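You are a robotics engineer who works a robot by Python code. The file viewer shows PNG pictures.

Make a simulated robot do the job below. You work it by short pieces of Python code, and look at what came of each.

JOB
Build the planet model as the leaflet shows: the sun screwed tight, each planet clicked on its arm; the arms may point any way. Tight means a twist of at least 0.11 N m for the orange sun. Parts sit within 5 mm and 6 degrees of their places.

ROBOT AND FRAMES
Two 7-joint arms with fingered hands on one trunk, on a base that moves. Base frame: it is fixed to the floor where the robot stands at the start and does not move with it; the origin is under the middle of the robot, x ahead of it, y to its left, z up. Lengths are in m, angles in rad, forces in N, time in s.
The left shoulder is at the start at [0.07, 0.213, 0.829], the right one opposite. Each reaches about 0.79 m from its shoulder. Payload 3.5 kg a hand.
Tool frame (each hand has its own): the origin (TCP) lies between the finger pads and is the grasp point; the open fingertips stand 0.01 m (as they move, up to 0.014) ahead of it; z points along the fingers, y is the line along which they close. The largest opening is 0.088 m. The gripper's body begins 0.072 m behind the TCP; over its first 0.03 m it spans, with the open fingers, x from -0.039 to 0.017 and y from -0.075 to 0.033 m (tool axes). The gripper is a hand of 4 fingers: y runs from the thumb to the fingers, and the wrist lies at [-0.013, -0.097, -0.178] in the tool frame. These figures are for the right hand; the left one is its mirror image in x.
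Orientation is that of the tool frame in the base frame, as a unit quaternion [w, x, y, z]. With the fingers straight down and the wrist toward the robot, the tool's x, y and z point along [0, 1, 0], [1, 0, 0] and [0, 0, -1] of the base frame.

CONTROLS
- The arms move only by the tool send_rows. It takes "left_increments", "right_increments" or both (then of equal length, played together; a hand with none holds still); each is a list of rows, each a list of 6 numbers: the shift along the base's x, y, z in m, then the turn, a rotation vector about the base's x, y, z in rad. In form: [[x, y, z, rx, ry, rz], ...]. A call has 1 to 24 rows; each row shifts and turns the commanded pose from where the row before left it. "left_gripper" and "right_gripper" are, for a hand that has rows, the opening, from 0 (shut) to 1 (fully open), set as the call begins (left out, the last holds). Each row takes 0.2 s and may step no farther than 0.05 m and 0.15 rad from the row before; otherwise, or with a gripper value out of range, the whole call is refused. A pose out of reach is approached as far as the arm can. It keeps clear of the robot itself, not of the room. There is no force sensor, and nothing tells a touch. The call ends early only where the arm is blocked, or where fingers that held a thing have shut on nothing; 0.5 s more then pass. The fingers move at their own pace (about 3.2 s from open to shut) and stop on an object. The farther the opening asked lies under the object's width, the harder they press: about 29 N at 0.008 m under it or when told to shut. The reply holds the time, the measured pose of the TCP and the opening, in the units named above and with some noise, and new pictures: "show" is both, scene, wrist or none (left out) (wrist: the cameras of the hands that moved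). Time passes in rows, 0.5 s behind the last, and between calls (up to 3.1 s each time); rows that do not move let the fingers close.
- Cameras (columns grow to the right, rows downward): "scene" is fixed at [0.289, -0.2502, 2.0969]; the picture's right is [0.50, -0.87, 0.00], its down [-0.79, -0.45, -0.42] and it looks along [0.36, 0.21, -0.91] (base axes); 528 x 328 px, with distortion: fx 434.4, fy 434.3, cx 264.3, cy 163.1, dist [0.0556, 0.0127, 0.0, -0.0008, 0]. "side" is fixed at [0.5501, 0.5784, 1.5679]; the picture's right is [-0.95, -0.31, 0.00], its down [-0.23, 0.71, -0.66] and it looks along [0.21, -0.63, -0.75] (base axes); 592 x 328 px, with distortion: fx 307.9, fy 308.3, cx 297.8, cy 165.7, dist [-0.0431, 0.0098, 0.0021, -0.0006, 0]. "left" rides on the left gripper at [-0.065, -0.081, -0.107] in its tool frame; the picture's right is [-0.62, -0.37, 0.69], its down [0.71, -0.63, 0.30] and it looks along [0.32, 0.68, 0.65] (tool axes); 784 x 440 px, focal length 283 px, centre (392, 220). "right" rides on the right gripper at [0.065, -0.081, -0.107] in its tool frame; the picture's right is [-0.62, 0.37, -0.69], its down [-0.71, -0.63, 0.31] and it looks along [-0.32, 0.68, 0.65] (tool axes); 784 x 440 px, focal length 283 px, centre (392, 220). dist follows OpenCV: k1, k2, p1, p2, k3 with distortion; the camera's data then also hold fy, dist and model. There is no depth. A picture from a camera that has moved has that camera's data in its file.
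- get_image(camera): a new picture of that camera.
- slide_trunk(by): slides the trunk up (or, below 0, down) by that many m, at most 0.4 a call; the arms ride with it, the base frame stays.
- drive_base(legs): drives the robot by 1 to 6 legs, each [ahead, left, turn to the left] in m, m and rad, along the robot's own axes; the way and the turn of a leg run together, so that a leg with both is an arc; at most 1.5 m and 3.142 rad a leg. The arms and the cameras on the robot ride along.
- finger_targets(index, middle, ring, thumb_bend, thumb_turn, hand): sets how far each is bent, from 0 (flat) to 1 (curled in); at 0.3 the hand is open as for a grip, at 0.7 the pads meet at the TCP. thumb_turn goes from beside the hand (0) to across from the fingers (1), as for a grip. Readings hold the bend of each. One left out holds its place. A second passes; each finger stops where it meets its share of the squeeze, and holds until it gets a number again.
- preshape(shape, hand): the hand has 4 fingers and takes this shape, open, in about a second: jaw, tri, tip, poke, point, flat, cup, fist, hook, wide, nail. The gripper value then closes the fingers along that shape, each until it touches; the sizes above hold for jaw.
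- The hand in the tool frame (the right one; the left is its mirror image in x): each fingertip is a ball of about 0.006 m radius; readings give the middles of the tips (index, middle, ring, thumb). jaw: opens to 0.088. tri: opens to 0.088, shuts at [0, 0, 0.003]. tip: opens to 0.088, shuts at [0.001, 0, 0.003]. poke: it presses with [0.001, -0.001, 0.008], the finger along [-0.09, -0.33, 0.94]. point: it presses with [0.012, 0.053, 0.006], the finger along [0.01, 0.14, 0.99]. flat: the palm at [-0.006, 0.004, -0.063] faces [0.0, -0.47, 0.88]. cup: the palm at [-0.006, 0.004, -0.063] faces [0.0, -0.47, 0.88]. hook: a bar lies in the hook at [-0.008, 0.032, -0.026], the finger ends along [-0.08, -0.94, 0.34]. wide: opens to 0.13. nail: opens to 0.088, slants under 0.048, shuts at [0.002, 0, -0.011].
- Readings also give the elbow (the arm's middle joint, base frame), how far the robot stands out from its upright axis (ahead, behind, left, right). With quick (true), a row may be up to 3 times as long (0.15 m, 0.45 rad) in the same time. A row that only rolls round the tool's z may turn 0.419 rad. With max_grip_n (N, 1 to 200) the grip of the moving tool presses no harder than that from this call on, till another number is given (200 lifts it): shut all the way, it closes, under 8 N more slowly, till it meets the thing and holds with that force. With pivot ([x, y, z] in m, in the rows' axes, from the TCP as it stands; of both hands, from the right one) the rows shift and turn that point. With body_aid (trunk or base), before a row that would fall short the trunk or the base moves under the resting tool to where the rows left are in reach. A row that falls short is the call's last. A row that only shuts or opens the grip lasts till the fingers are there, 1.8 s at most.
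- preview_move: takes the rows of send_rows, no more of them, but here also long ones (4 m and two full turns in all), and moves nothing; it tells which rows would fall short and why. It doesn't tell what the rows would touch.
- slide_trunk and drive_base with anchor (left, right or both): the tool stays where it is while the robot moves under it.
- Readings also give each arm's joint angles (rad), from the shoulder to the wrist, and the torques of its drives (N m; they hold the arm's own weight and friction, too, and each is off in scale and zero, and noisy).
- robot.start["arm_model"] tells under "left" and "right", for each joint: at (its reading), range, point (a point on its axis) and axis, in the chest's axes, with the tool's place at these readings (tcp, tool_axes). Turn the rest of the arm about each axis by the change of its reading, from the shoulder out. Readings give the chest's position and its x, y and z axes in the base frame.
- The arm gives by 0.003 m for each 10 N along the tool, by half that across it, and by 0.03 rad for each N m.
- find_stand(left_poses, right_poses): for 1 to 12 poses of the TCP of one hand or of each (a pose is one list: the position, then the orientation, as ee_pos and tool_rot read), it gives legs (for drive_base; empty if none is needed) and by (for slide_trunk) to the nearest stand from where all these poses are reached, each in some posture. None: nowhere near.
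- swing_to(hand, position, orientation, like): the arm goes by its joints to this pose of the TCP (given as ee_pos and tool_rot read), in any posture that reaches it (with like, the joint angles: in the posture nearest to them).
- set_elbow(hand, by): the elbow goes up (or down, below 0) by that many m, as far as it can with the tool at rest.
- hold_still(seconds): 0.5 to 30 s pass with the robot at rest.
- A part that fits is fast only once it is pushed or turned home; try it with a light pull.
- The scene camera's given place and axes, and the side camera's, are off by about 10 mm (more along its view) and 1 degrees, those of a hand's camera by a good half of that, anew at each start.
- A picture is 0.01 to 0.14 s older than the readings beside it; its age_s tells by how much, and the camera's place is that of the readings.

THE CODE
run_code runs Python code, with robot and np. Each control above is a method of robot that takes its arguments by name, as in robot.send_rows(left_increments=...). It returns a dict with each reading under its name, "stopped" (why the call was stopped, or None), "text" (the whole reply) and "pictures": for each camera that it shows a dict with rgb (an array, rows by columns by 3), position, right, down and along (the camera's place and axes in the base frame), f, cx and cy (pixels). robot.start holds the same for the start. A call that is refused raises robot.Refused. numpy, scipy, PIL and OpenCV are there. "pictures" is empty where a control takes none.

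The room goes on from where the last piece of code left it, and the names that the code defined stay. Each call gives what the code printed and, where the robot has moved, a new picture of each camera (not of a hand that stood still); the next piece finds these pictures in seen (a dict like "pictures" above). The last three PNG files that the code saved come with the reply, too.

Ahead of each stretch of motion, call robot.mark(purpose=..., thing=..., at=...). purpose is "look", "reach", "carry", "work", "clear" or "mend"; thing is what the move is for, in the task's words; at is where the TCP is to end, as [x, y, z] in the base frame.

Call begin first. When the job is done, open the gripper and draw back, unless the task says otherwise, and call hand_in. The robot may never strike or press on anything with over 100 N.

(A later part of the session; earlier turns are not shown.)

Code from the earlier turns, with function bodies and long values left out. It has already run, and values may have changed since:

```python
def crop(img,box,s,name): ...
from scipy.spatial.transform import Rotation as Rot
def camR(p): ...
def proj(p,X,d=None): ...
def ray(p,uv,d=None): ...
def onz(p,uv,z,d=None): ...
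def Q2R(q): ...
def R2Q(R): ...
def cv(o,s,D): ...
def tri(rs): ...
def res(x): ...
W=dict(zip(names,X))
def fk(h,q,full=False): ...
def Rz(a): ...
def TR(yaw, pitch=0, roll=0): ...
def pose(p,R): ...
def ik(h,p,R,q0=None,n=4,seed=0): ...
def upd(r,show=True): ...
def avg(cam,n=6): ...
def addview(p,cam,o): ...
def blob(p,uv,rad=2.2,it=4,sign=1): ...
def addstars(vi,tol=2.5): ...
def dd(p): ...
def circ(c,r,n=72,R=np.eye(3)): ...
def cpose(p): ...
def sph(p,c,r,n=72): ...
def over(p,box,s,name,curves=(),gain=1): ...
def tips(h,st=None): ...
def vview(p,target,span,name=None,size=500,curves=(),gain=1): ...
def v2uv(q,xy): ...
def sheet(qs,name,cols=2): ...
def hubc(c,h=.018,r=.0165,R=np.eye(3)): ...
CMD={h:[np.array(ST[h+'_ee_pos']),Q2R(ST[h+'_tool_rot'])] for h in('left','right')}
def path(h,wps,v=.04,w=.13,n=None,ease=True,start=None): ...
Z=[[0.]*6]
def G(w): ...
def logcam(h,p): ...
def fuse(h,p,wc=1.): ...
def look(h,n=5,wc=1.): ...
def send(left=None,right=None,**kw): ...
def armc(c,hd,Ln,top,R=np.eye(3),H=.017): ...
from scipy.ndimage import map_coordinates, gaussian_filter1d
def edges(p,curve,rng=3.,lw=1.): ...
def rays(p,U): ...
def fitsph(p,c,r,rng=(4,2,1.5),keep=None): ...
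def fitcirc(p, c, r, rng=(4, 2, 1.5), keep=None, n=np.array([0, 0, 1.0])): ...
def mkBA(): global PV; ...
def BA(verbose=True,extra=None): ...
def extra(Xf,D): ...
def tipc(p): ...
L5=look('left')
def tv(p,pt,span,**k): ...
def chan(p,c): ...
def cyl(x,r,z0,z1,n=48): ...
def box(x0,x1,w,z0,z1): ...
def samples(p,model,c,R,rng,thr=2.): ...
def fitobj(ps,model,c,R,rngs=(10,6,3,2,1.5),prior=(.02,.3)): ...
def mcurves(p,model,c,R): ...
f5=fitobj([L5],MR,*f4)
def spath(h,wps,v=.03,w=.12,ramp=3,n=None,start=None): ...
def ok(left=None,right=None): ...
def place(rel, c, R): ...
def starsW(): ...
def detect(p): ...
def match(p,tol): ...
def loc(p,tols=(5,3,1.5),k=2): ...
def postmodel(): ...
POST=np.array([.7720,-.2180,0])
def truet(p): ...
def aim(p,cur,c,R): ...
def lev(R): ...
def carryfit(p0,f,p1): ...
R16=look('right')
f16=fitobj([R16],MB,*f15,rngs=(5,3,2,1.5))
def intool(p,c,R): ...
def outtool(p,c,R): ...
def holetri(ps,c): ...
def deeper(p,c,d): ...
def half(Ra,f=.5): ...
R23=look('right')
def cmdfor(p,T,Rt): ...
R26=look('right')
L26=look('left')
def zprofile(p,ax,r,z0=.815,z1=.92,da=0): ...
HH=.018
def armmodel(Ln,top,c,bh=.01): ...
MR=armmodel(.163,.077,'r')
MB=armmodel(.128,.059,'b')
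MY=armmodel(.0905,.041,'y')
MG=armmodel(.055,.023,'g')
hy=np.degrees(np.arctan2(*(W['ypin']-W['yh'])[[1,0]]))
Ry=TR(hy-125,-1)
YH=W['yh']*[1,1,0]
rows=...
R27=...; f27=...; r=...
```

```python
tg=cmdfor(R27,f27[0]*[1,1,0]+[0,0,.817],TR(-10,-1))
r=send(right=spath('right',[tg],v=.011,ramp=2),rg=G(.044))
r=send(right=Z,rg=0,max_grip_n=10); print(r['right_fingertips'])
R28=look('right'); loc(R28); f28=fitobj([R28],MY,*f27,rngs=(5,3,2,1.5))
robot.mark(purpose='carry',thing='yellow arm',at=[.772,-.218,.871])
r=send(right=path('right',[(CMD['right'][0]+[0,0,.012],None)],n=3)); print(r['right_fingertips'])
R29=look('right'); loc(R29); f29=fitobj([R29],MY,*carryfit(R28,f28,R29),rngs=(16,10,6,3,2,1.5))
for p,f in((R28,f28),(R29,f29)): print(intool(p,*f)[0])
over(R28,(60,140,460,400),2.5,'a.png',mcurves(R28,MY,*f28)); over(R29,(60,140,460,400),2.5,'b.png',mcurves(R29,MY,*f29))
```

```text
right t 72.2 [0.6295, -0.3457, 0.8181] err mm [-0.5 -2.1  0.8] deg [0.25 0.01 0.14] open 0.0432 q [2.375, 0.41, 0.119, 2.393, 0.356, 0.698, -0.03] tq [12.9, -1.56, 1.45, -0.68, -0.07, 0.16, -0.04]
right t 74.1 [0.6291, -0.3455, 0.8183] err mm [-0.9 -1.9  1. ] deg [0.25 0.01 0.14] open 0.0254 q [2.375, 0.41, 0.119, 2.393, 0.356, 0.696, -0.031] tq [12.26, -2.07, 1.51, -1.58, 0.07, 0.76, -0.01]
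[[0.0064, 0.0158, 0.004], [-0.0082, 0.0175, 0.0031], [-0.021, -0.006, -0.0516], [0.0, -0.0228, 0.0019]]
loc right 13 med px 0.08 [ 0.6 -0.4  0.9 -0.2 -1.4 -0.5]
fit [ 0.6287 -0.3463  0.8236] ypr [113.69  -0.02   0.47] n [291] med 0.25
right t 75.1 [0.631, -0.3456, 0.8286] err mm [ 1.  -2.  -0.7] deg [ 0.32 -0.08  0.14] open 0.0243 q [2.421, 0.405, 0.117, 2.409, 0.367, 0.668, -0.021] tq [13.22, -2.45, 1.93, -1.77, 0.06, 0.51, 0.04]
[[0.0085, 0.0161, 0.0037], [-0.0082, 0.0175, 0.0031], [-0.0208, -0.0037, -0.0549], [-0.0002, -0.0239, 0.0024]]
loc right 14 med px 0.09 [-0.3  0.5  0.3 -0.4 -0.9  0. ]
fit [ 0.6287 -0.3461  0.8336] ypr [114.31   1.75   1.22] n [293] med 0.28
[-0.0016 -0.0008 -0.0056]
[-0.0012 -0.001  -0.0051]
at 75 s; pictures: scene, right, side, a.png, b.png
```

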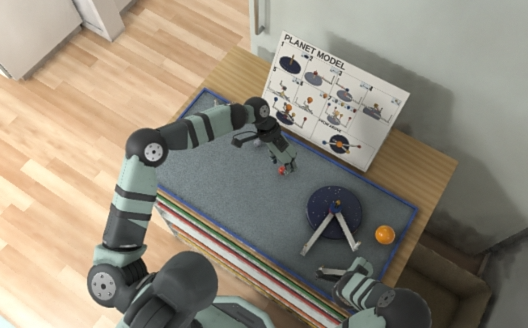

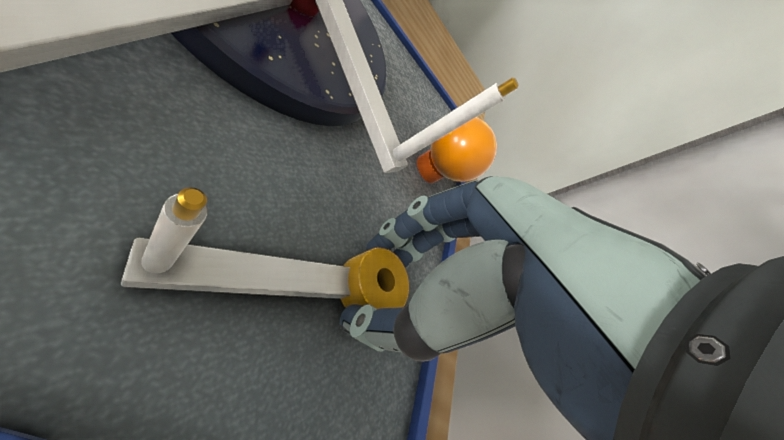

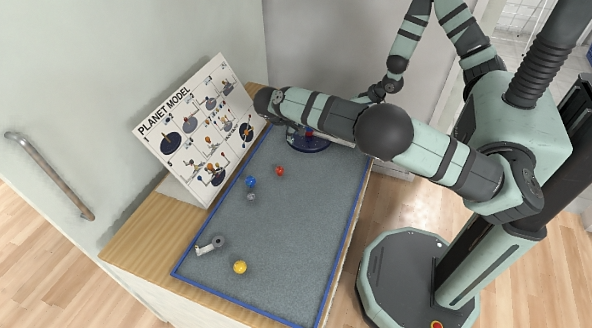

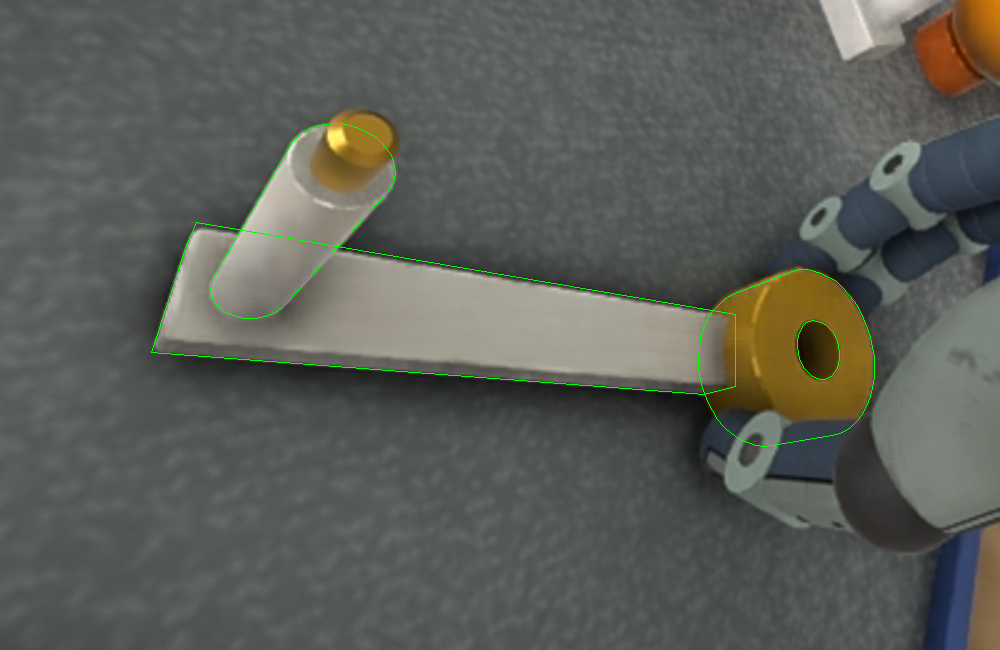

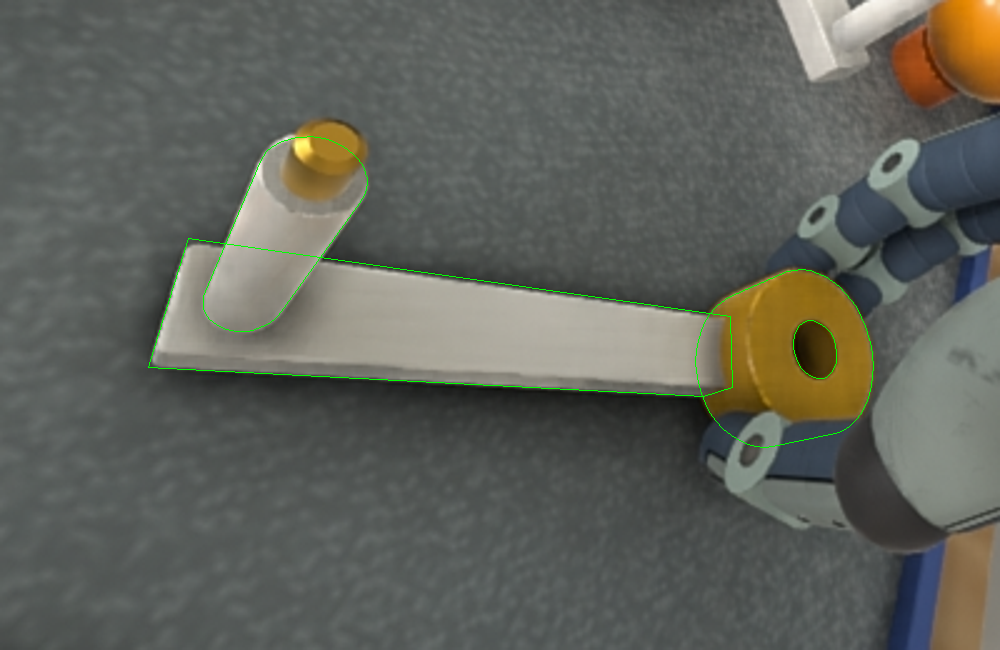

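```python
r=send(right=spath('right',[(CMD['right'][0]+[0,0,.035],None)],v=.012,ramp=2)); print(r['right_fingertips'])
R30=look('right'); loc(R30); f30=fitobj([R30],MY,*carryfit(R29,f29,R30),rngs=(16,10,6,3,2,1.5)); print(intool(R30,*f30)[0])
e=Rot.from_matrix(f30[1]).as_euler('ZYX',degrees=True)
if abs(e[1])<3.5 and abs(e[2])<3:
    tg=aim(R30,f30,POST+[0,0,.944],Rz(205))
    rows=spath('right',[([.633,-.343,.925],TR(-8,-1)),([.665,-.315,.953],TR(10,-1)),tg],v=.022,w=.1)
    print(len(rows))
    if ok(right=rows):
        r=send(right=rows); print(r['right_fingertips'])
        R31=look('right'); L31=look('left'); loc(R31); loc(L31)
        f31=fitobj([R31],MY,*carryfit(R30,f30,R31),rngs=(16,10,6,3,2,1.5)); print(intool(R31,*f31)[0])
        sheet([vview(p,W['post']+[0,0,.015],.1,gain=gn,size=600,curves=mcurves(p,postmodel(),POST+[0,0,.8245],np.eye(3))+mcurves(p,MY,*f31)) for p,gn in((R31,1.2),(L31,1.5))],'a.png')
        over(R31,(60,100,460,440),2.5,'b.png',mcurves(R31,MY,*f31))
```

```text
right t 76.5 [0.6302, -0.344, 0.8654] err mm [ 0.2 -0.4  1.1] deg [ 0.32 -0.08  0.14] open 0.0243 q [2.574, 0.391, 0.115, 2.449, 0.398, 0.553, 0.007] tq [12.72, -1.8, 1.62, -1.85, -0.02, 0.75, -0.02]
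[[0.0085, 0.0161, 0.0037], [-0.0082, 0.0175, 0.0031], [-0.0208, -0.0037, -0.0549], [-0.0002, -0.0239, 0.0024]]
loc right 19 med px 0.08 [-0.7  0.1  1.1 -1.  -0.8  0.7]
fit [ 0.6294 -0.3449  0.8694] ypr [114.32   1.84   1.2 ] n [296] med 0.26
[-0.0012 -0.001  -0.0052]
21
right t 81.3 [0.7703, -0.218, 0.9392] err mm [ 0.1 -1.5  0.2] deg [-0.1   0.63 -0.01] open 0.025 q [2.229, 0.365, 0.37, 1.384, -0.232, -0.85, -1.278] tq [19.16, -1.55, 3.1, -5.26, -0.86, 0.17, 0.03]
[[0.0078, 0.0162, 0.0033], [-0.0057, 0.0165, 0.0033], [-0.0208, -0.0037, -0.0549], [-0.0002, -0.0239, 0.0024]]
loc right 35 med px 0.11 [-1.4  1.  -1.4 -0.8  0.1  0.5]
loc left 17 med px 0.11 [-0.1  1.2 -1.3 -0.5  0.1  0. ]
fit [ 0.7704 -0.2207  0.9438] ypr [-154.48   -0.56   -0.34] n [252] med 0.28
[-0.001  -0.0012 -0.0047]
at 81 s; pictures: scene, right, side, a.png, b.png
```

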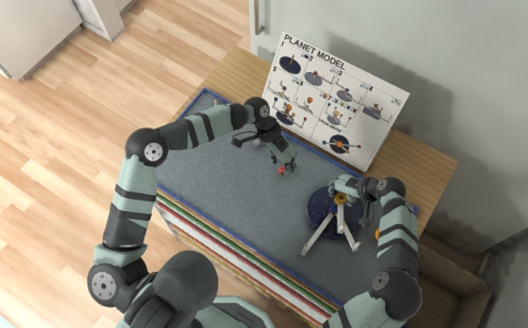

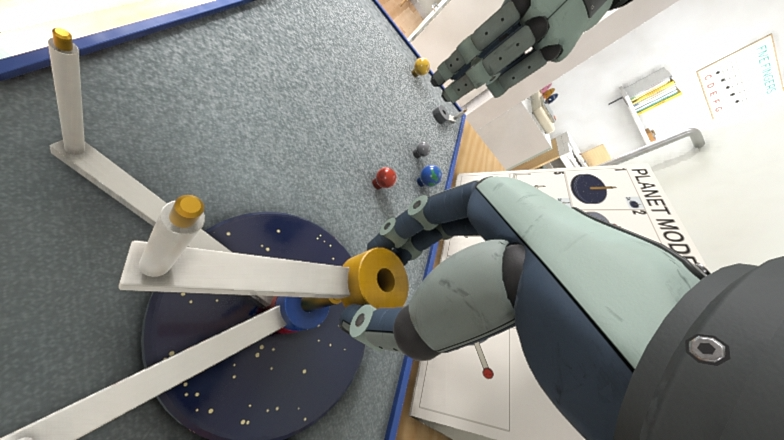

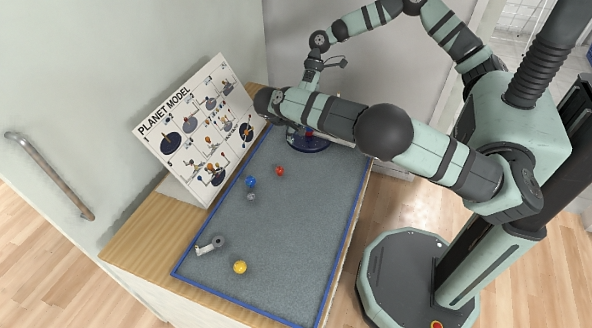

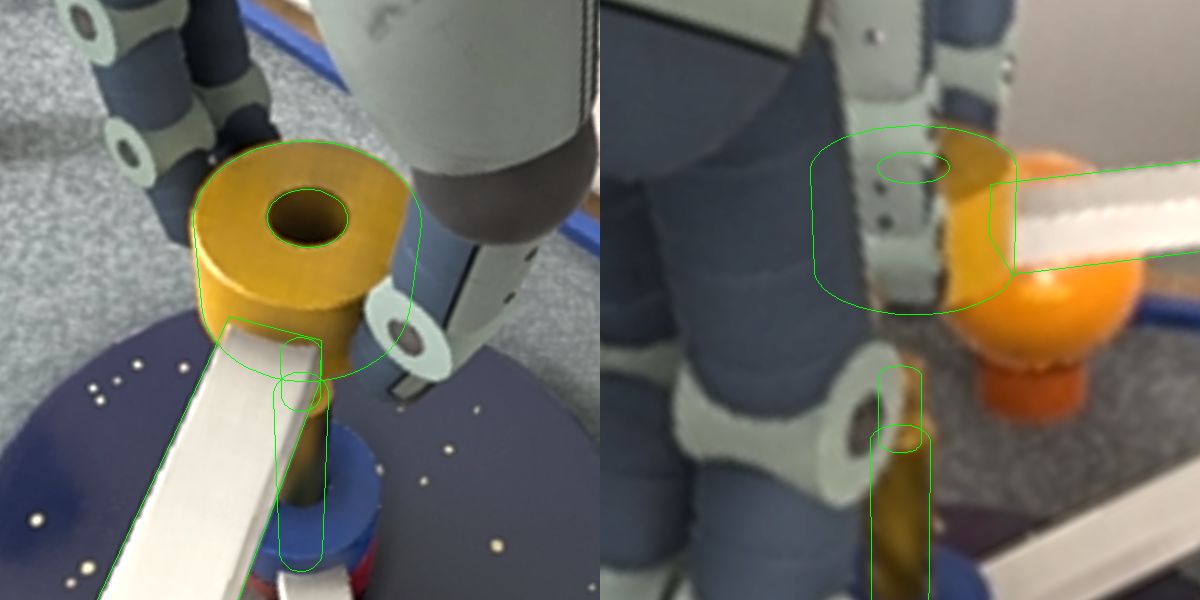

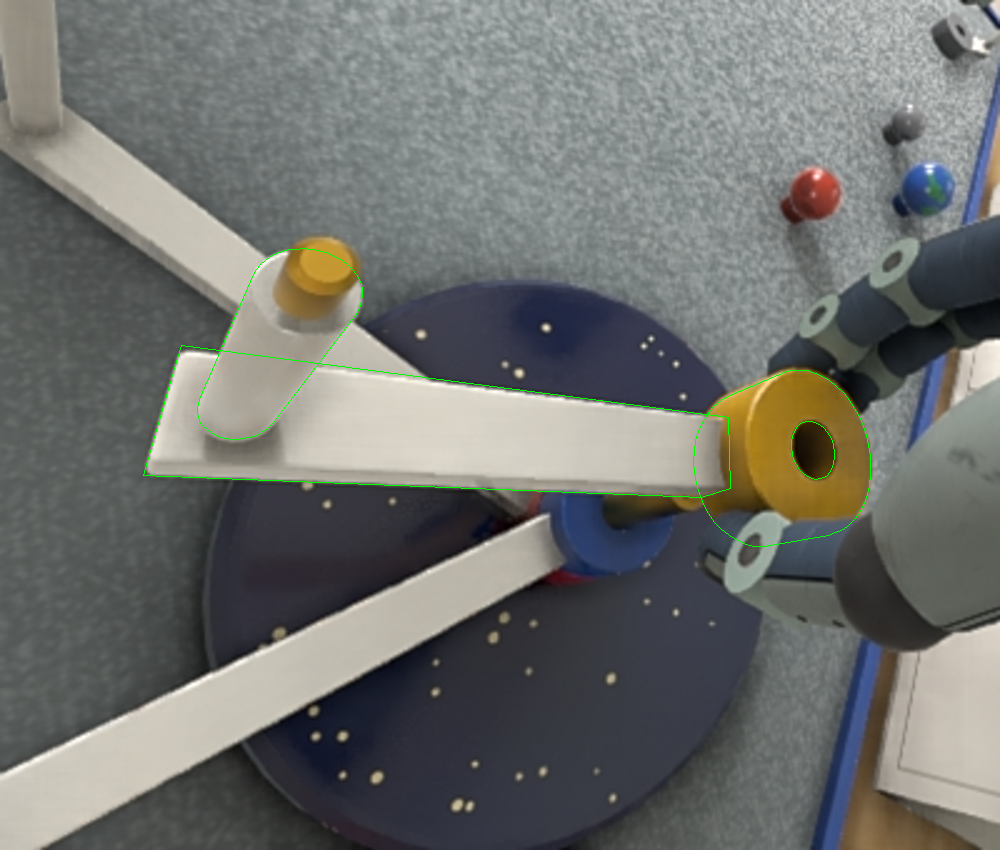

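```python
POST=np.array([.7719,-.2183,0])
Rl=f31[1]; a1=aim(R31,f31,POST+[0,0,.931],Rl); a2=aim(R31,f31,POST+[0,0,.916],Rl)
r=send(right=path('right',[a1],n=2)+path('right',[a2],n=3,ease=False,start=a1)); print(r['right_fingertips'])
R32=look('right'); loc(R32); f32=fitobj([R32],MY,*carryfit(R31,f31,R32),rngs=(8,5,3,2,1.5)); print(intool(R32,*f32)[0])
sheet([vview(R32,W['post'],.08,gain=1.2,size=600,curves=mcurves(R32,MY,*f32)+[circ(POST+[0,0,.9075],.003)])],'a.png')
```

```text
right t 83.2 [0.7714, -0.2159, 0.912] err mm [-0.3 -1.8  0.8] deg [-0.1   0.63 -0.13] open 0.0249 q [2.169, 0.353, 0.363, 1.372, -0.246, -0.806, -1.297] tq [20.5, -0.72, 2.89, -4.82, -0.9, 0.12, -0.01]
[[0.0072, 0.0163, 0.0032], [-0.0073, 0.0164, 0.0026], [-0.0208, -0.0037, -0.0549], [0.0007, -0.0238, 0.0028]]
loc right 34 med px 0.11 [-0.7  1.8 -0.8 -0.6 -0.2  0. ]
fit [ 0.7728 -0.2185  0.9158] ypr [-156.86    0.47   -1.87] n [258] med 0.25
[-0.0008 -0.0015 -0.0044]
at 83 s; pictures: scene, right, side, a.png
```

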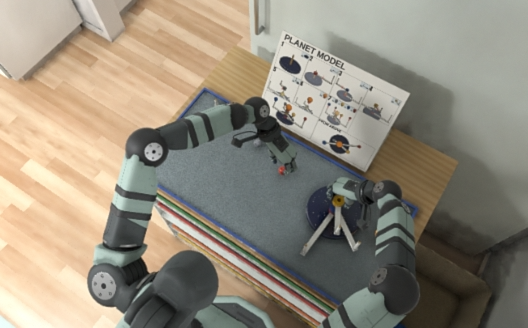

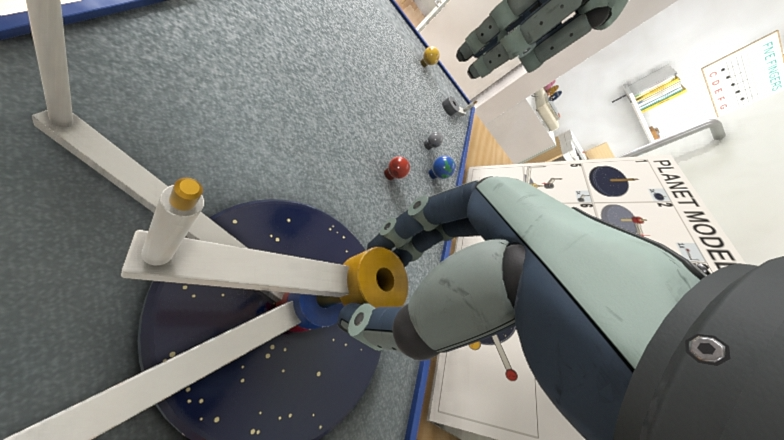

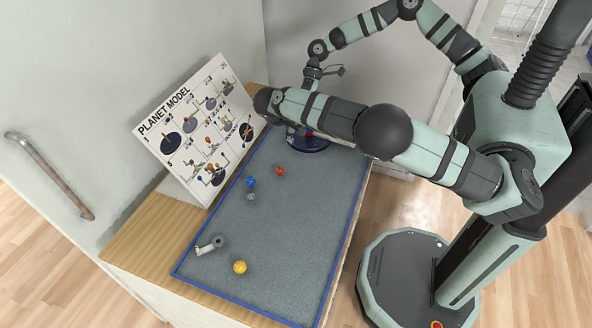

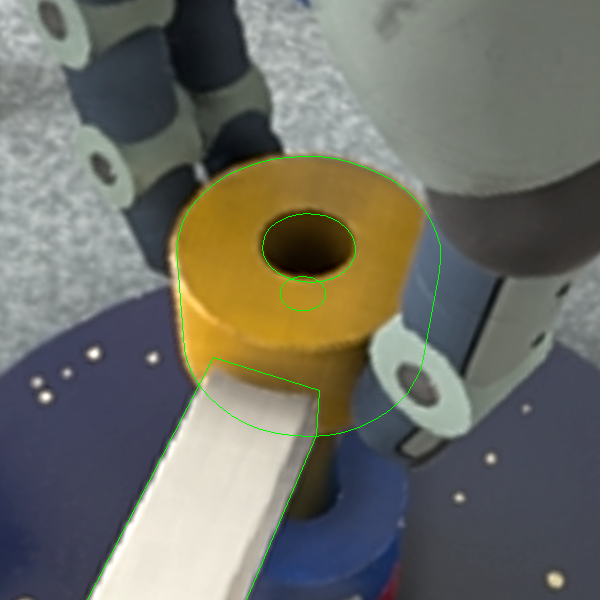

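```python
Rl=half(f32[1]); a1=aim(R32,f32,POST+[.0003,0,.913],Rl); a2=aim(R32,f32,POST+[.0003,0,.906],Rl)
r=send(right=path('right',[a1],n=1)+path('right',[a2],n=2,ease=False,start=a1)); print(r['right_fingertips'])
Rp=look('right'); loc(Rp); fp=fitobj([Rp],MY[:3],*carryfit(R32,f32,Rp),rngs=(8,5,3,2,1.5)); a=intool(Rp,*fp)[0]; print(a)
for zt in(.892,.8768):
    if a[2]<-.007: break
    r=send(right=path('right',[(CMD['right'][0]+[0,0,zt-fp[0][2]],None)],n=3,ease=False)); print(r['right_fingertips'])
    Rn=look('right'); loc(Rn); fp=fitobj([Rn],MY[:3],*carryfit(Rp,fp,Rn),rngs=(8,5,3,2,1.5)); Rp=Rn; a=intool(Rp,*fp)[0]; print(a)
L33=look('left'); loc(L33)
print(zprofile(L33,POST,.0167,z1=.9,da=25))
sheet([vview(p,POST+[0,0,.87],.1,size=600,gain=gn,curves=[circ(POST+[0,0,.8772],.0167)]) for p,gn in((Rp,1),(L33,1.6))],'a.png')
```

```text
right t 84.2 [0.7717, -0.2161, 0.9029] err mm [ 0.6 -2.2  1.6] deg [ 0.01  0.27 -0.12] open 0.0249 q [2.162, 0.339, 0.349, 1.386, -0.244, -0.777, -1.309] tq [20.29, -0.9, 2.83, -4.8, -1.0, 0.22, -0.02]
[[0.0072, 0.0163, 0.0032], [-0.0073, 0.0164, 0.0026], [-0.0208, -0.0037, -0.0549], [0.0004, -0.0247, 0.0032]]
loc right 34 med px 0.10 [-1.1  1.5 -1.4 -0.3 -0.4 -0.2]
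fit [ 0.7722 -0.2183  0.9064] ypr [-156.29    0.14   -1.34] n [220] med 0.17
[-0.0011 -0.0016 -0.0044]
right t 85.1 [0.7692, -0.2158, 0.888] err mm [-1.9 -1.9  1.1] deg [0.02 0.38 0.  ] open 0.0251 q [2.133, 0.335, 0.344, 1.381, -0.251, -0.754, -1.323] tq [19.79, -1.1, 2.91, -4.82, -0.94, 0.1, 0.01]
[[0.0072, 0.0163, 0.0032], [-0.0073, 0.0164, 0.0026], [-0.0208, -0.0037, -0.0549], [0.0004, -0.0247, 0.0032]]
loc right 31 med px 0.12 [-0.1  1.6 -0.7 -0.3  0.2 -0. ]
fit [ 0.7722 -0.2183  0.892 ] ypr [-156.03    0.57   -1.05] n [207] med 0.17
[-0.0011 -0.0015 -0.0043]
right t 86.1 [0.7712, -0.2152, 0.8725] err mm [ 0.1 -1.3  0.8] deg [0.02 0.38 0.  ] open 0.0249 q [2.1, 0.332, 0.339, 1.375, -0.26, -0.731, -1.335] tq [20.34, -1.06, 2.93, -4.92, -0.87, 0.18, 0.02]
[[0.0072, 0.0163, 0.0032], [-0.0073, 0.0164, 0.0026], [-0.0208, -0.0037, -0.0549], [-0.001, -0.0239, 0.0032]]
loc right 30 med px 0.14 [-0.9  1.4 -0.9 -0.9  0.   0.7]
fit [ 0.7722 -0.218   0.8768] ypr [-154.11   -0.17    1.01] n [222] med 0.28
[-0.0015 -0.0013 -0.0046]
loc left 16 med px 0.13 [ 0.1  1.3 -0.5 -0.6  0.1  0. ]
[(np.float64(0.823), np.float64(1.3)), (np.float64(0.8419), np.float64(1.5)), (np.float64(0.8584), np.float64(1.7)), (np.float64(0.8601), np.float64(1.8)), (np.float64(0.8714), np.float64(0.6)), (np.float64(0.8773), np.float64(1.5)), (np.float64(0.8941), np.float64(0.9))]
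at 86 s; pictures: scene, right, side, a.png
```

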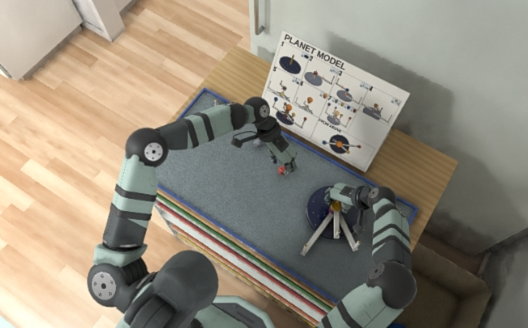

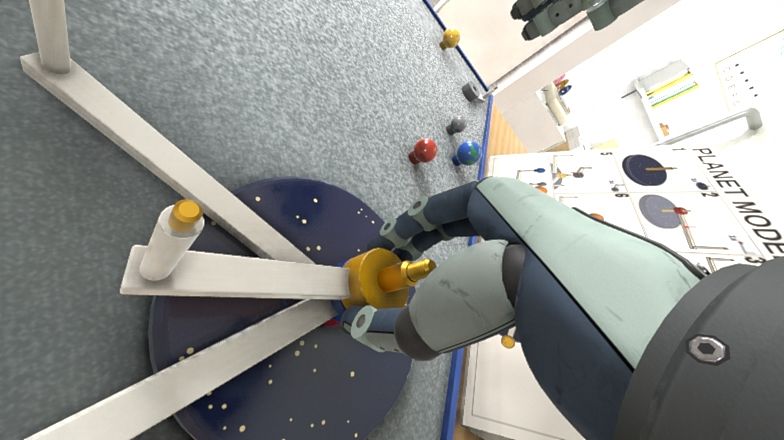

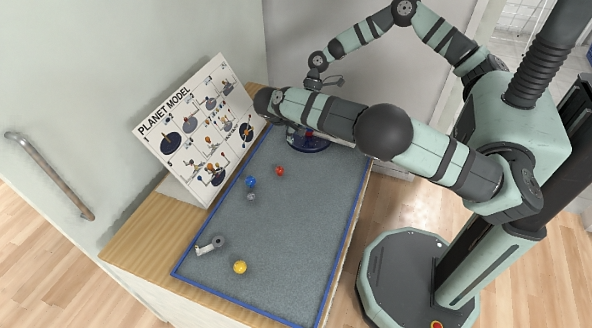

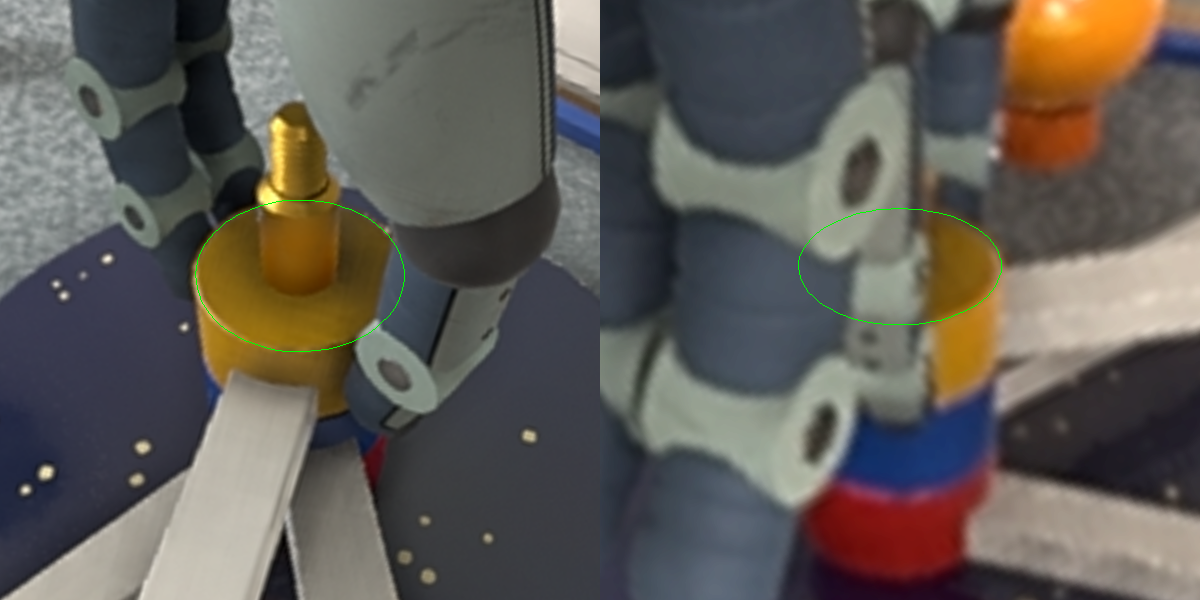

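```python
robot.mark(purpose='clear',thing='yellow arm',at=[.772,-.379,.95])
r=send(right=Z,rg=G(.048))
GH=W['gh']*[1,1,0]; SUN=W['sun']*[1,1,0]; hg=np.degrees(np.arctan2(*(W['gpin']-W['gh'])[[1,0]])); print(hg,np.linalg.norm((W['gpin']-W['gh'])[:2]))
rr=spath('right',[(CMD['right'][0]+[0,0,.05],TR(78)),([.772,-.26,.955],TR(78)),(SUN+[0,0,.95],TR(78))],v=.03,ramp=2)
rl=spath('left',[([.84,.2,.94],TR(-50)),(GH+[0,0,.88],TR(hg-80,-1)),(GH+[0,0,.845],TR(hg-80,-1))],v=.035,w=.13,ramp=2)
print(len(rr),len(rl))
robot.mark(purpose='reach',thing='grey arm',at=[GH[0],GH[1],.817])
if ok(rl,rr):
    r=send(left=rl,right=rr,lg=G(.046)); print(r['left_fingertips'],r['chest position'])
    L34=look('left'); R34=look('right'); loc(R34)
    f34=fitobj([L34],MG,W['gh'],Rz(hg),rngs=(5,3,2,1.5)); print(truet(L34)[0],W['gh'])
    over(L34,(260,140,560,380),3.5,'b.png',mcurves(L34,MG,*f34),1.3)
```

```text
right t 87.8 [0.7713, -0.2151, 0.8729] err mm [ 0.2 -1.2  1.2] deg [0.02 0.38 0.  ] open 0.0497 q [2.1, 0.332, 0.339, 1.375, -0.26, -0.731, -1.335] tq [20.04, -0.94, 2.83, -4.78, -0.9, 0.03, 0.0]
46.48771686764689 0.05503973333154703
9 12
left t 90.8 [0.8794, 0.2659, 0.8464] err mm [-0.7 -0.5  1.4] deg [-0.13 -0.31 -0.03] open 0.0448 q [1.806, 0.632, 0.583, 0.822, 0.122, -0.684, -1.269] tq [17.44, -2.05, 3.36, -4.19, -0.92, 0.18, 0.01]
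right t 90.8 [0.772, -0.381, 0.9521] err mm [ 0.1 -2.2  2.1] deg [-0.07  0.47  0.29] open 0.0497 q [2.274, 0.579, 0.155, 1.222, -0.326, -1.087, -1.421] tq [17.84, -3.83, 2.91, -5.59, -0.74, -0.04, 0.02]
[[-0.0077, 0.0285, 0.0039], [0.0078, 0.029, 0.0027], [0.0212, -0.006, -0.047], [-0.0005, -0.0307, 0.0024]] [0.2158, -0.0899, 1.0969]
loc right 35 med px 0.11 [-0.7  1.1 -1.4 -1.3 -0.6  0.4]
fit [0.8796 0.266  0.8235] ypr [46.64  0.53  1.16] n [128] med 0.16
[0.8797 0.2666 0.846 ] [0.8801 0.2664 0.8233]
at 91 s; pictures: scene, right, left, side, b.png
```

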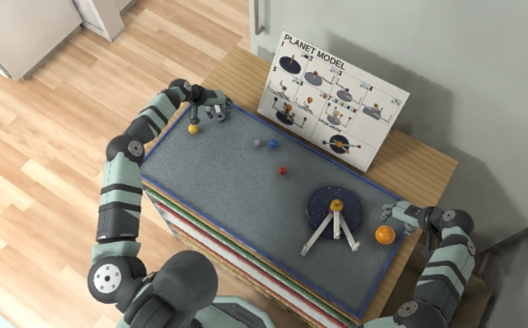

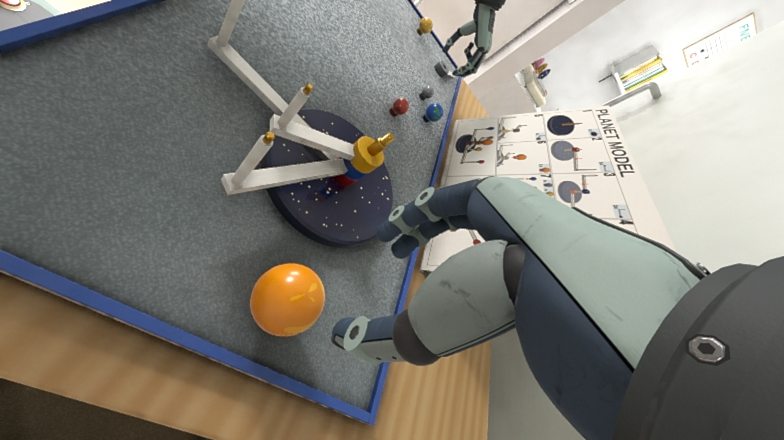

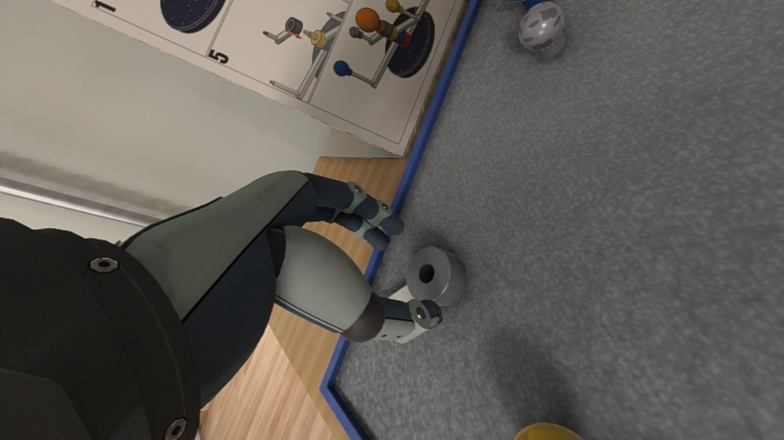

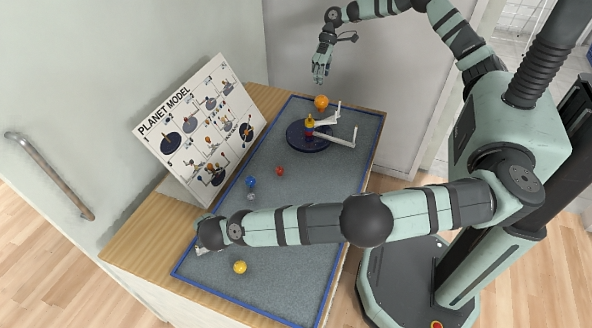

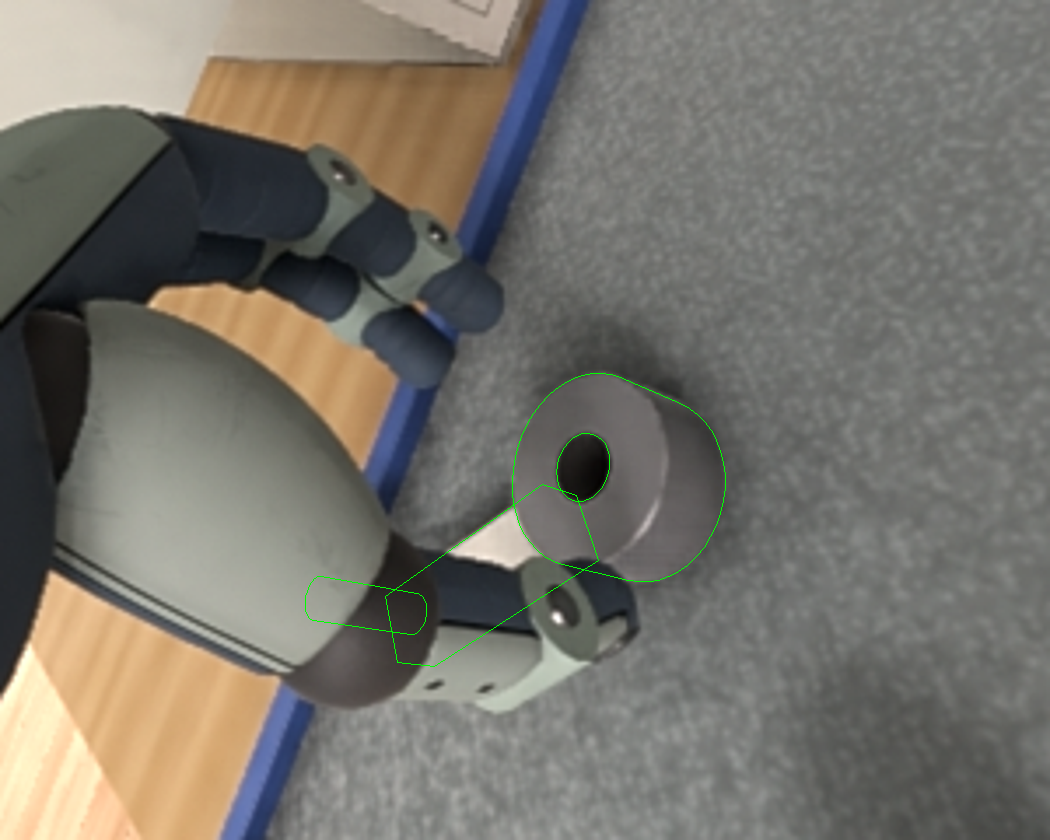

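```python
tg=cmdfor(L34,f34[0]*[1,1,0]+[0,0,.8168]+TR(-33.5)@[0,.001,0],TR(-33.5,-1))
r=send(left=spath('left',[tg],v=.011,ramp=2))
r=send(left=Z,lg=0,max_grip_n=10); print(r['left_fingertips'])
L35=look('left'); f35=fitobj([L35],MG,*f34,rngs=(5,3,2,1.5))
robot.mark(purpose='carry',thing='grey arm',at=[.772,-.218,.889])
r=send(left=spath('left',[(CMD['left'][0]+[0,0,.025],None)],v=.009,ramp=2)); print(r['left_fingertips'])
L36=look('left'); f36=fitobj([L36],MG,*carryfit(L35,f35,L36),rngs=(10,6,3,2,1.5))
for p,f in((L35,f35),(L36,f36)): print(intool(p,*f)[0])
sheet([tv(p,[0.01,0,0],.1,size=600,gain=1.4,curves=mcurves(p,MG,*f)) for p,f in((L35,f35),(L36,f36))],'a.png')
```

```text
left t 92.0 [0.8803, 0.2654, 0.8174] err mm [-0.5  0.1  1.6] deg [ 0.17 -0.32  0.08] open 0.0448 q [1.723, 0.611, 0.595, 0.768, 0.086, -0.672, -1.264] tq [15.51, -2.01, 2.68, -4.06, -0.64, -0.05, 0.09]
left t 94.1 [0.8789, 0.265, 0.8171] err mm [-1.9 -0.3  1.3] deg [ 0.21  0.09 -0.02] open 0.024 q [1.723, 0.609, 0.593, 0.763, 0.087, -0.677, -1.262] tq [15.31, -2.63, 3.34, -3.69, -0.88, 0.19, 0.02]
[[-0.007, 0.0141, 0.0022], [0.0078, 0.014, 0.0028], [0.0206, -0.0061, -0.0505], [-0.0002, -0.0259, 0.0023]]
fit [0.877  0.2687 0.8231] ypr [44.99  0.26 -0.21] n [115] med 0.17
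left t 95.3 [0.8803, 0.2655, 0.8415] err mm [-0.5  0.2  0.7] deg [ 0.06 -0.12 -0.02] open 0.0233 q [1.794, 0.616, 0.571, 0.805, 0.112, -0.688, -1.255] tq [16.44, -2.95, 3.52, -4.66, -0.85, 0.05, 0.03]
[[-0.007, 0.0141, 0.0022], [0.0078, 0.014, 0.0028], [0.0212, -0.0031, -0.0553], [0.0011, -0.0251, 0.0027]]
fit [0.8785 0.2683 0.8472] ypr [42.05  0.52 -0.43] n [101] med 0.17
[ 0.0009 -0.0042 -0.006 ]
[ 0.0014 -0.0039 -0.0059]
at 95 s; pictures: scene, left, side, a.png
```

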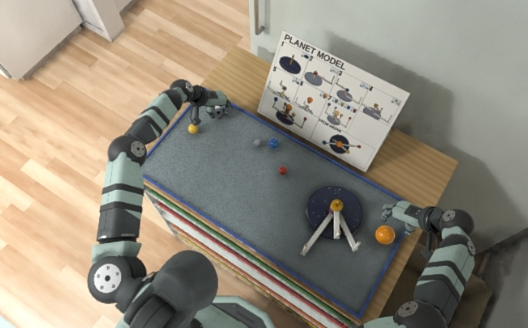

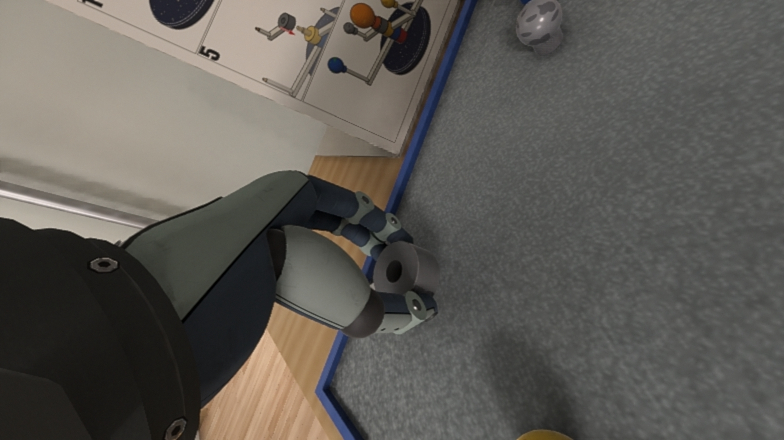

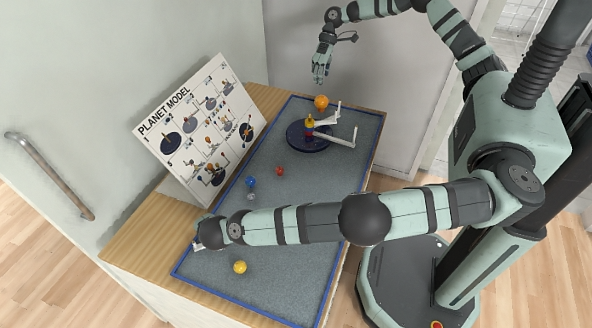

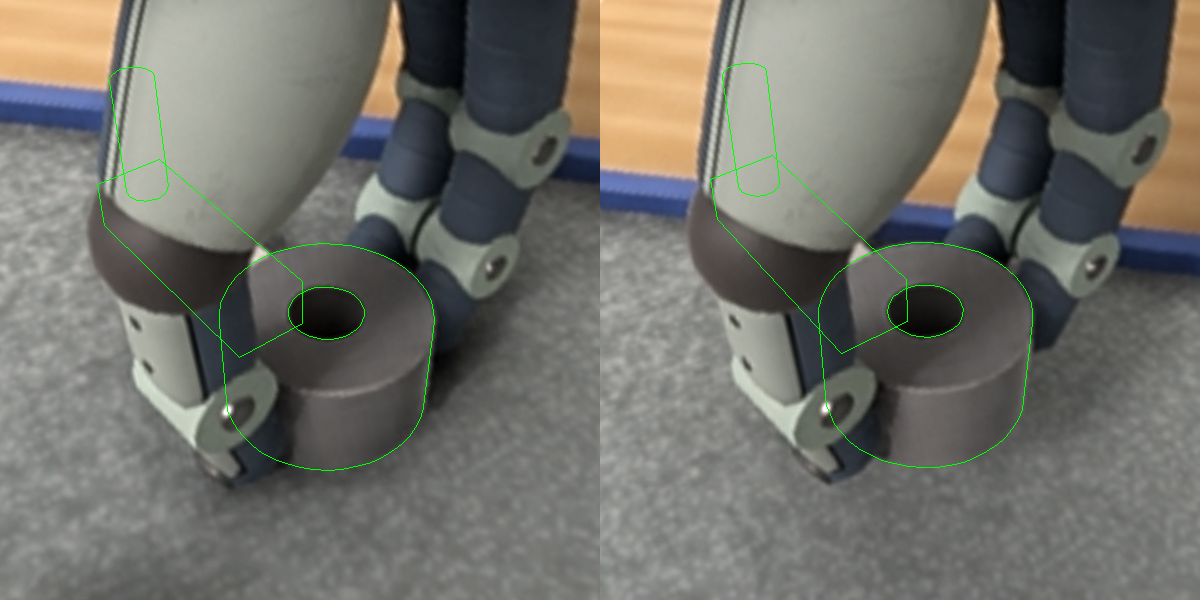

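```python
tg=aim(L36,f36,POST+[0,0,.937],Rz(32))
rows=spath('left',[([.86,.2,.885],TR(-35,-1)),([.80,-.08,.93],TR(-42,-1)),tg],v=.032)
print(len(rows))
if ok(rows):
    r=send(left=rows); print(r['left_fingertips'])
    L37=look('left'); R37=look('right'); loc(L37); loc(R37)
    f37=fitobj([L37],MG,*carryfit(L36,f36,L37),rngs=(5,3,2,1.5)); f37=fitobj([L37,R37],MG,*f37,rngs=(4,3,2,1.5)); print(intool(L37,*f37)[0])
    sheet([vview(p,W['post']+[0,0,.01],.1,gain=gn,size=650,curves=mcurves(p,postmodel(),POST+[0,0,.826],np.eye(3))+mcurves(p,MG,*f37)) for p,gn in((L37,1.5),(R37,1.1))],'a.png')
```

```text
19
left t 100.1 [0.7742, -0.2213, 0.9302] err mm [ 0.6  0.4 -0.4] deg [-0.26 -0.33  0.49] open 0.0229 q [2.072, -0.117, 0.983, 1.272, 0.567, -0.18, -0.698] tq [15.88, 3.23, 4.36, -4.18, -0.77, 0.34, -0.03]
[[-0.0083, 0.0145, 0.003], [0.0078, 0.014, 0.0028], [0.0214, -0.0028, -0.0547], [0.0007, -0.0252, 0.003]]
loc left 35 med px 0.06 [ 0.6 -0.9  0.7 -0.3 -0.2 -2.1]
loc right 34 med px 0.13 [-1.5  1.  -0.6 -2.  -0.4  0.5]
fit [ 0.7723 -0.2195  0.9355] ypr [32.45 -0.15  0.08] n [125] med 0.18
fit [ 0.7724 -0.2195  0.9355] ypr [32.4   0.14 -0.22] n [128, 80] med 0.22
[ 0.0012 -0.0035 -0.0053]
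at 100 s; pictures: scene, left, side, a.png
```

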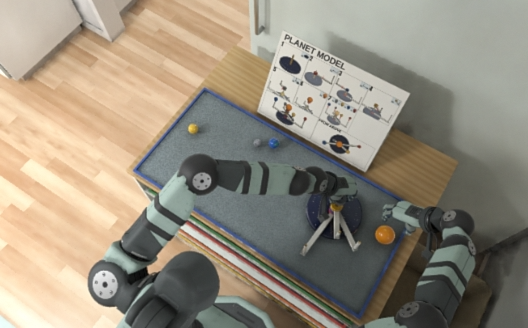

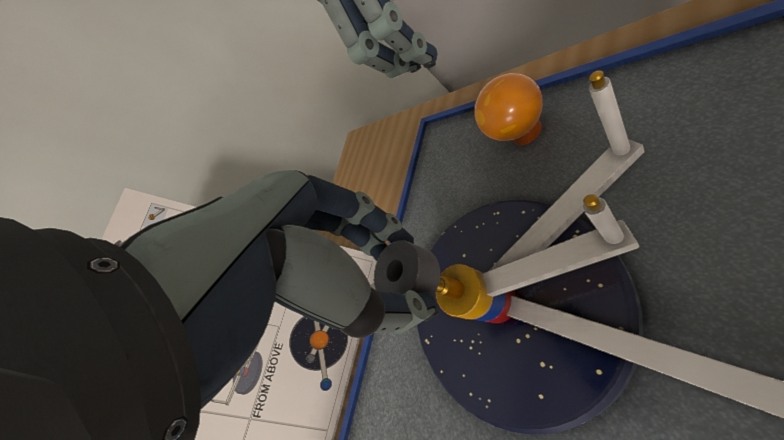

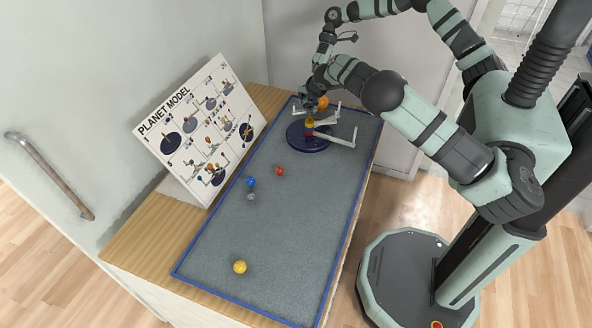

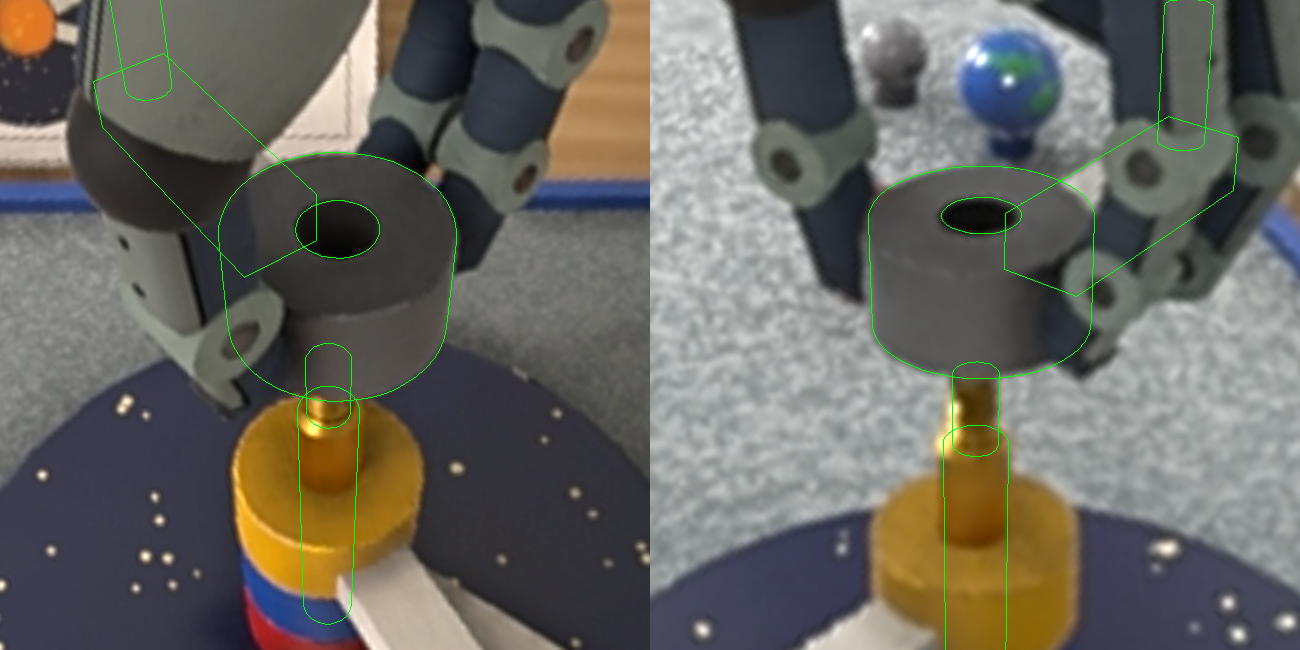

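```python
Rl=f37[1]; a1=aim(L37,f37,POST+[0,0,.93],Rl); a2=aim(L37,f37,POST+[0,0,.916],Rl)
r=send(left=path('left',[a1],n=1)+path('left',[a2],n=3,ease=False,start=a1))
def fit2(h,p0,f0,M,rngs=(5,3,2,1.5)):
    o='right' if h=='left' else 'left'; p=look(h); q=look(o); loc(p); loc(q)
    f=fitobj([p,q],M,*carryfit(p0,f0,p),rngs=rngs); print('in tool',intool(p,*f)[0]); return p,q,f
Lp,Rq,fp=fit2('left',L37,f37,MG)
if np.linalg.norm((fp[0]-POST)[:2])<.002 and intool(Lp,*fp)[0][2]>-.007:
    a1=aim(Lp,fp,POST+[0,0,.9135],half(fp[1])); a2=aim(Lp,fp,POST+[0,0,.907],half(fp[1]))
    r=send(left=path('left',[a1],n=1)+path('left',[a2],n=2,ease=False,start=a1))
    Lp,Rq,fp=fit2('left',Lp,fp,MG[:3])
    if intool(Lp,*fp)[0][2]>-.0075:
        r=send(left=path('left',[(CMD['left'][0]+[0,0,.8946-fp[0][2]],None)],n=3,ease=False))
        Lp,Rq,fp=fit2('left',Lp,fp,MG[:3])
print(zprofile(Rq,POST,.0167,z1=.9,da=15))
sheet([vview(p,POST+[0,0,.88],.1,size=650,gain=gn,curves=[circ(POST+[0,0,.8952],.0167)]) for p,gn in((Lp,1.5),(Rq,1.1))],'a.png')
```

```text
left t 101.3 [0.7736, -0.2219, 0.9118] err mm [ 0.5 -1.4  0.7] deg [-0.26 -0.33  0.49] open 0.0229 q [2.039, -0.119, 0.963, 1.285, 0.546, -0.143, -0.7] tq [15.63, 2.96, 4.61, -3.77, -0.78, 0.41, 0.06]
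loc left 34 med px 0.07 [-0.1 -0.7  0.4 -0.6 -0.6 -2.1]
loc right 33 med px 0.11 [-1.5  1.2 -0.6 -1.5 -0.2  0.3]
fit [ 0.7716 -0.2186  0.9168] ypr [32.67  0.46 -0.39] n [122, 94] med 0.21
in tool [ 0.0012 -0.0036 -0.0054]
left t 102.4 [0.7741, -0.2218, 0.903] err mm [ 0.6 -1.6  1.7] deg [ 0.11 -0.34  0.49] open 0.0226 q [2.028, -0.131, 0.951, 1.281, 0.546, -0.131, -0.7] tq [14.98, 2.35, 4.41, -3.2, -0.51, -0.03, 0.05]
loc left 34 med px 0.07 [ 0.4 -0.6 -0.5 -0.3 -0.1 -0.9]
loc right 33 med px 0.10 [-1.4  1.3 -0.6 -1.4 -0.5  0.2]
fit [ 0.7714 -0.2187  0.9081] ypr [32.81 -1.59  0.57] n [71, 57] med 0.22
in tool [ 0.001  -0.0031 -0.0053]
left t 103.3 [0.7728, -0.2222, 0.8914] err mm [-0.7 -2.   3.7] deg [-0.04 -0.27  0.34] open 0.023 q [2.002, -0.136, 0.939, 1.278, 0.531, -0.112, -0.703] tq [15.26, 2.27, 4.04, -3.18, -0.42, 0.19, 0.03]
loc left 33 med px 0.08 [ 0.2 -0.7  0.1 -1.1 -0.6 -1.2]
loc right 33 med px 0.09 [-1.4  1.3 -0.6 -1.4 -0.5  0.2]
fit [ 0.7716 -0.2186  0.8951] ypr [32.55 -2.42 -0.24] n [80, 65] med 0.30
in tool [ 0.0013 -0.0032 -0.005 ]
[(np.float64(0.8396), np.float64(1.4)), (np.float64(0.8413), np.float64(1.2)), (np.float64(0.8498), np.float64(0.7)), (np.float64(0.8592), np.float64(3.8)), (np.float64(0.8767), np.float64(2.6)), (np.float64(0.8939), np.float64(1.6)), (np.float64(0.8963), np.float64(0.7))]
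at 103 s; pictures: scene, left, side, a.png
```

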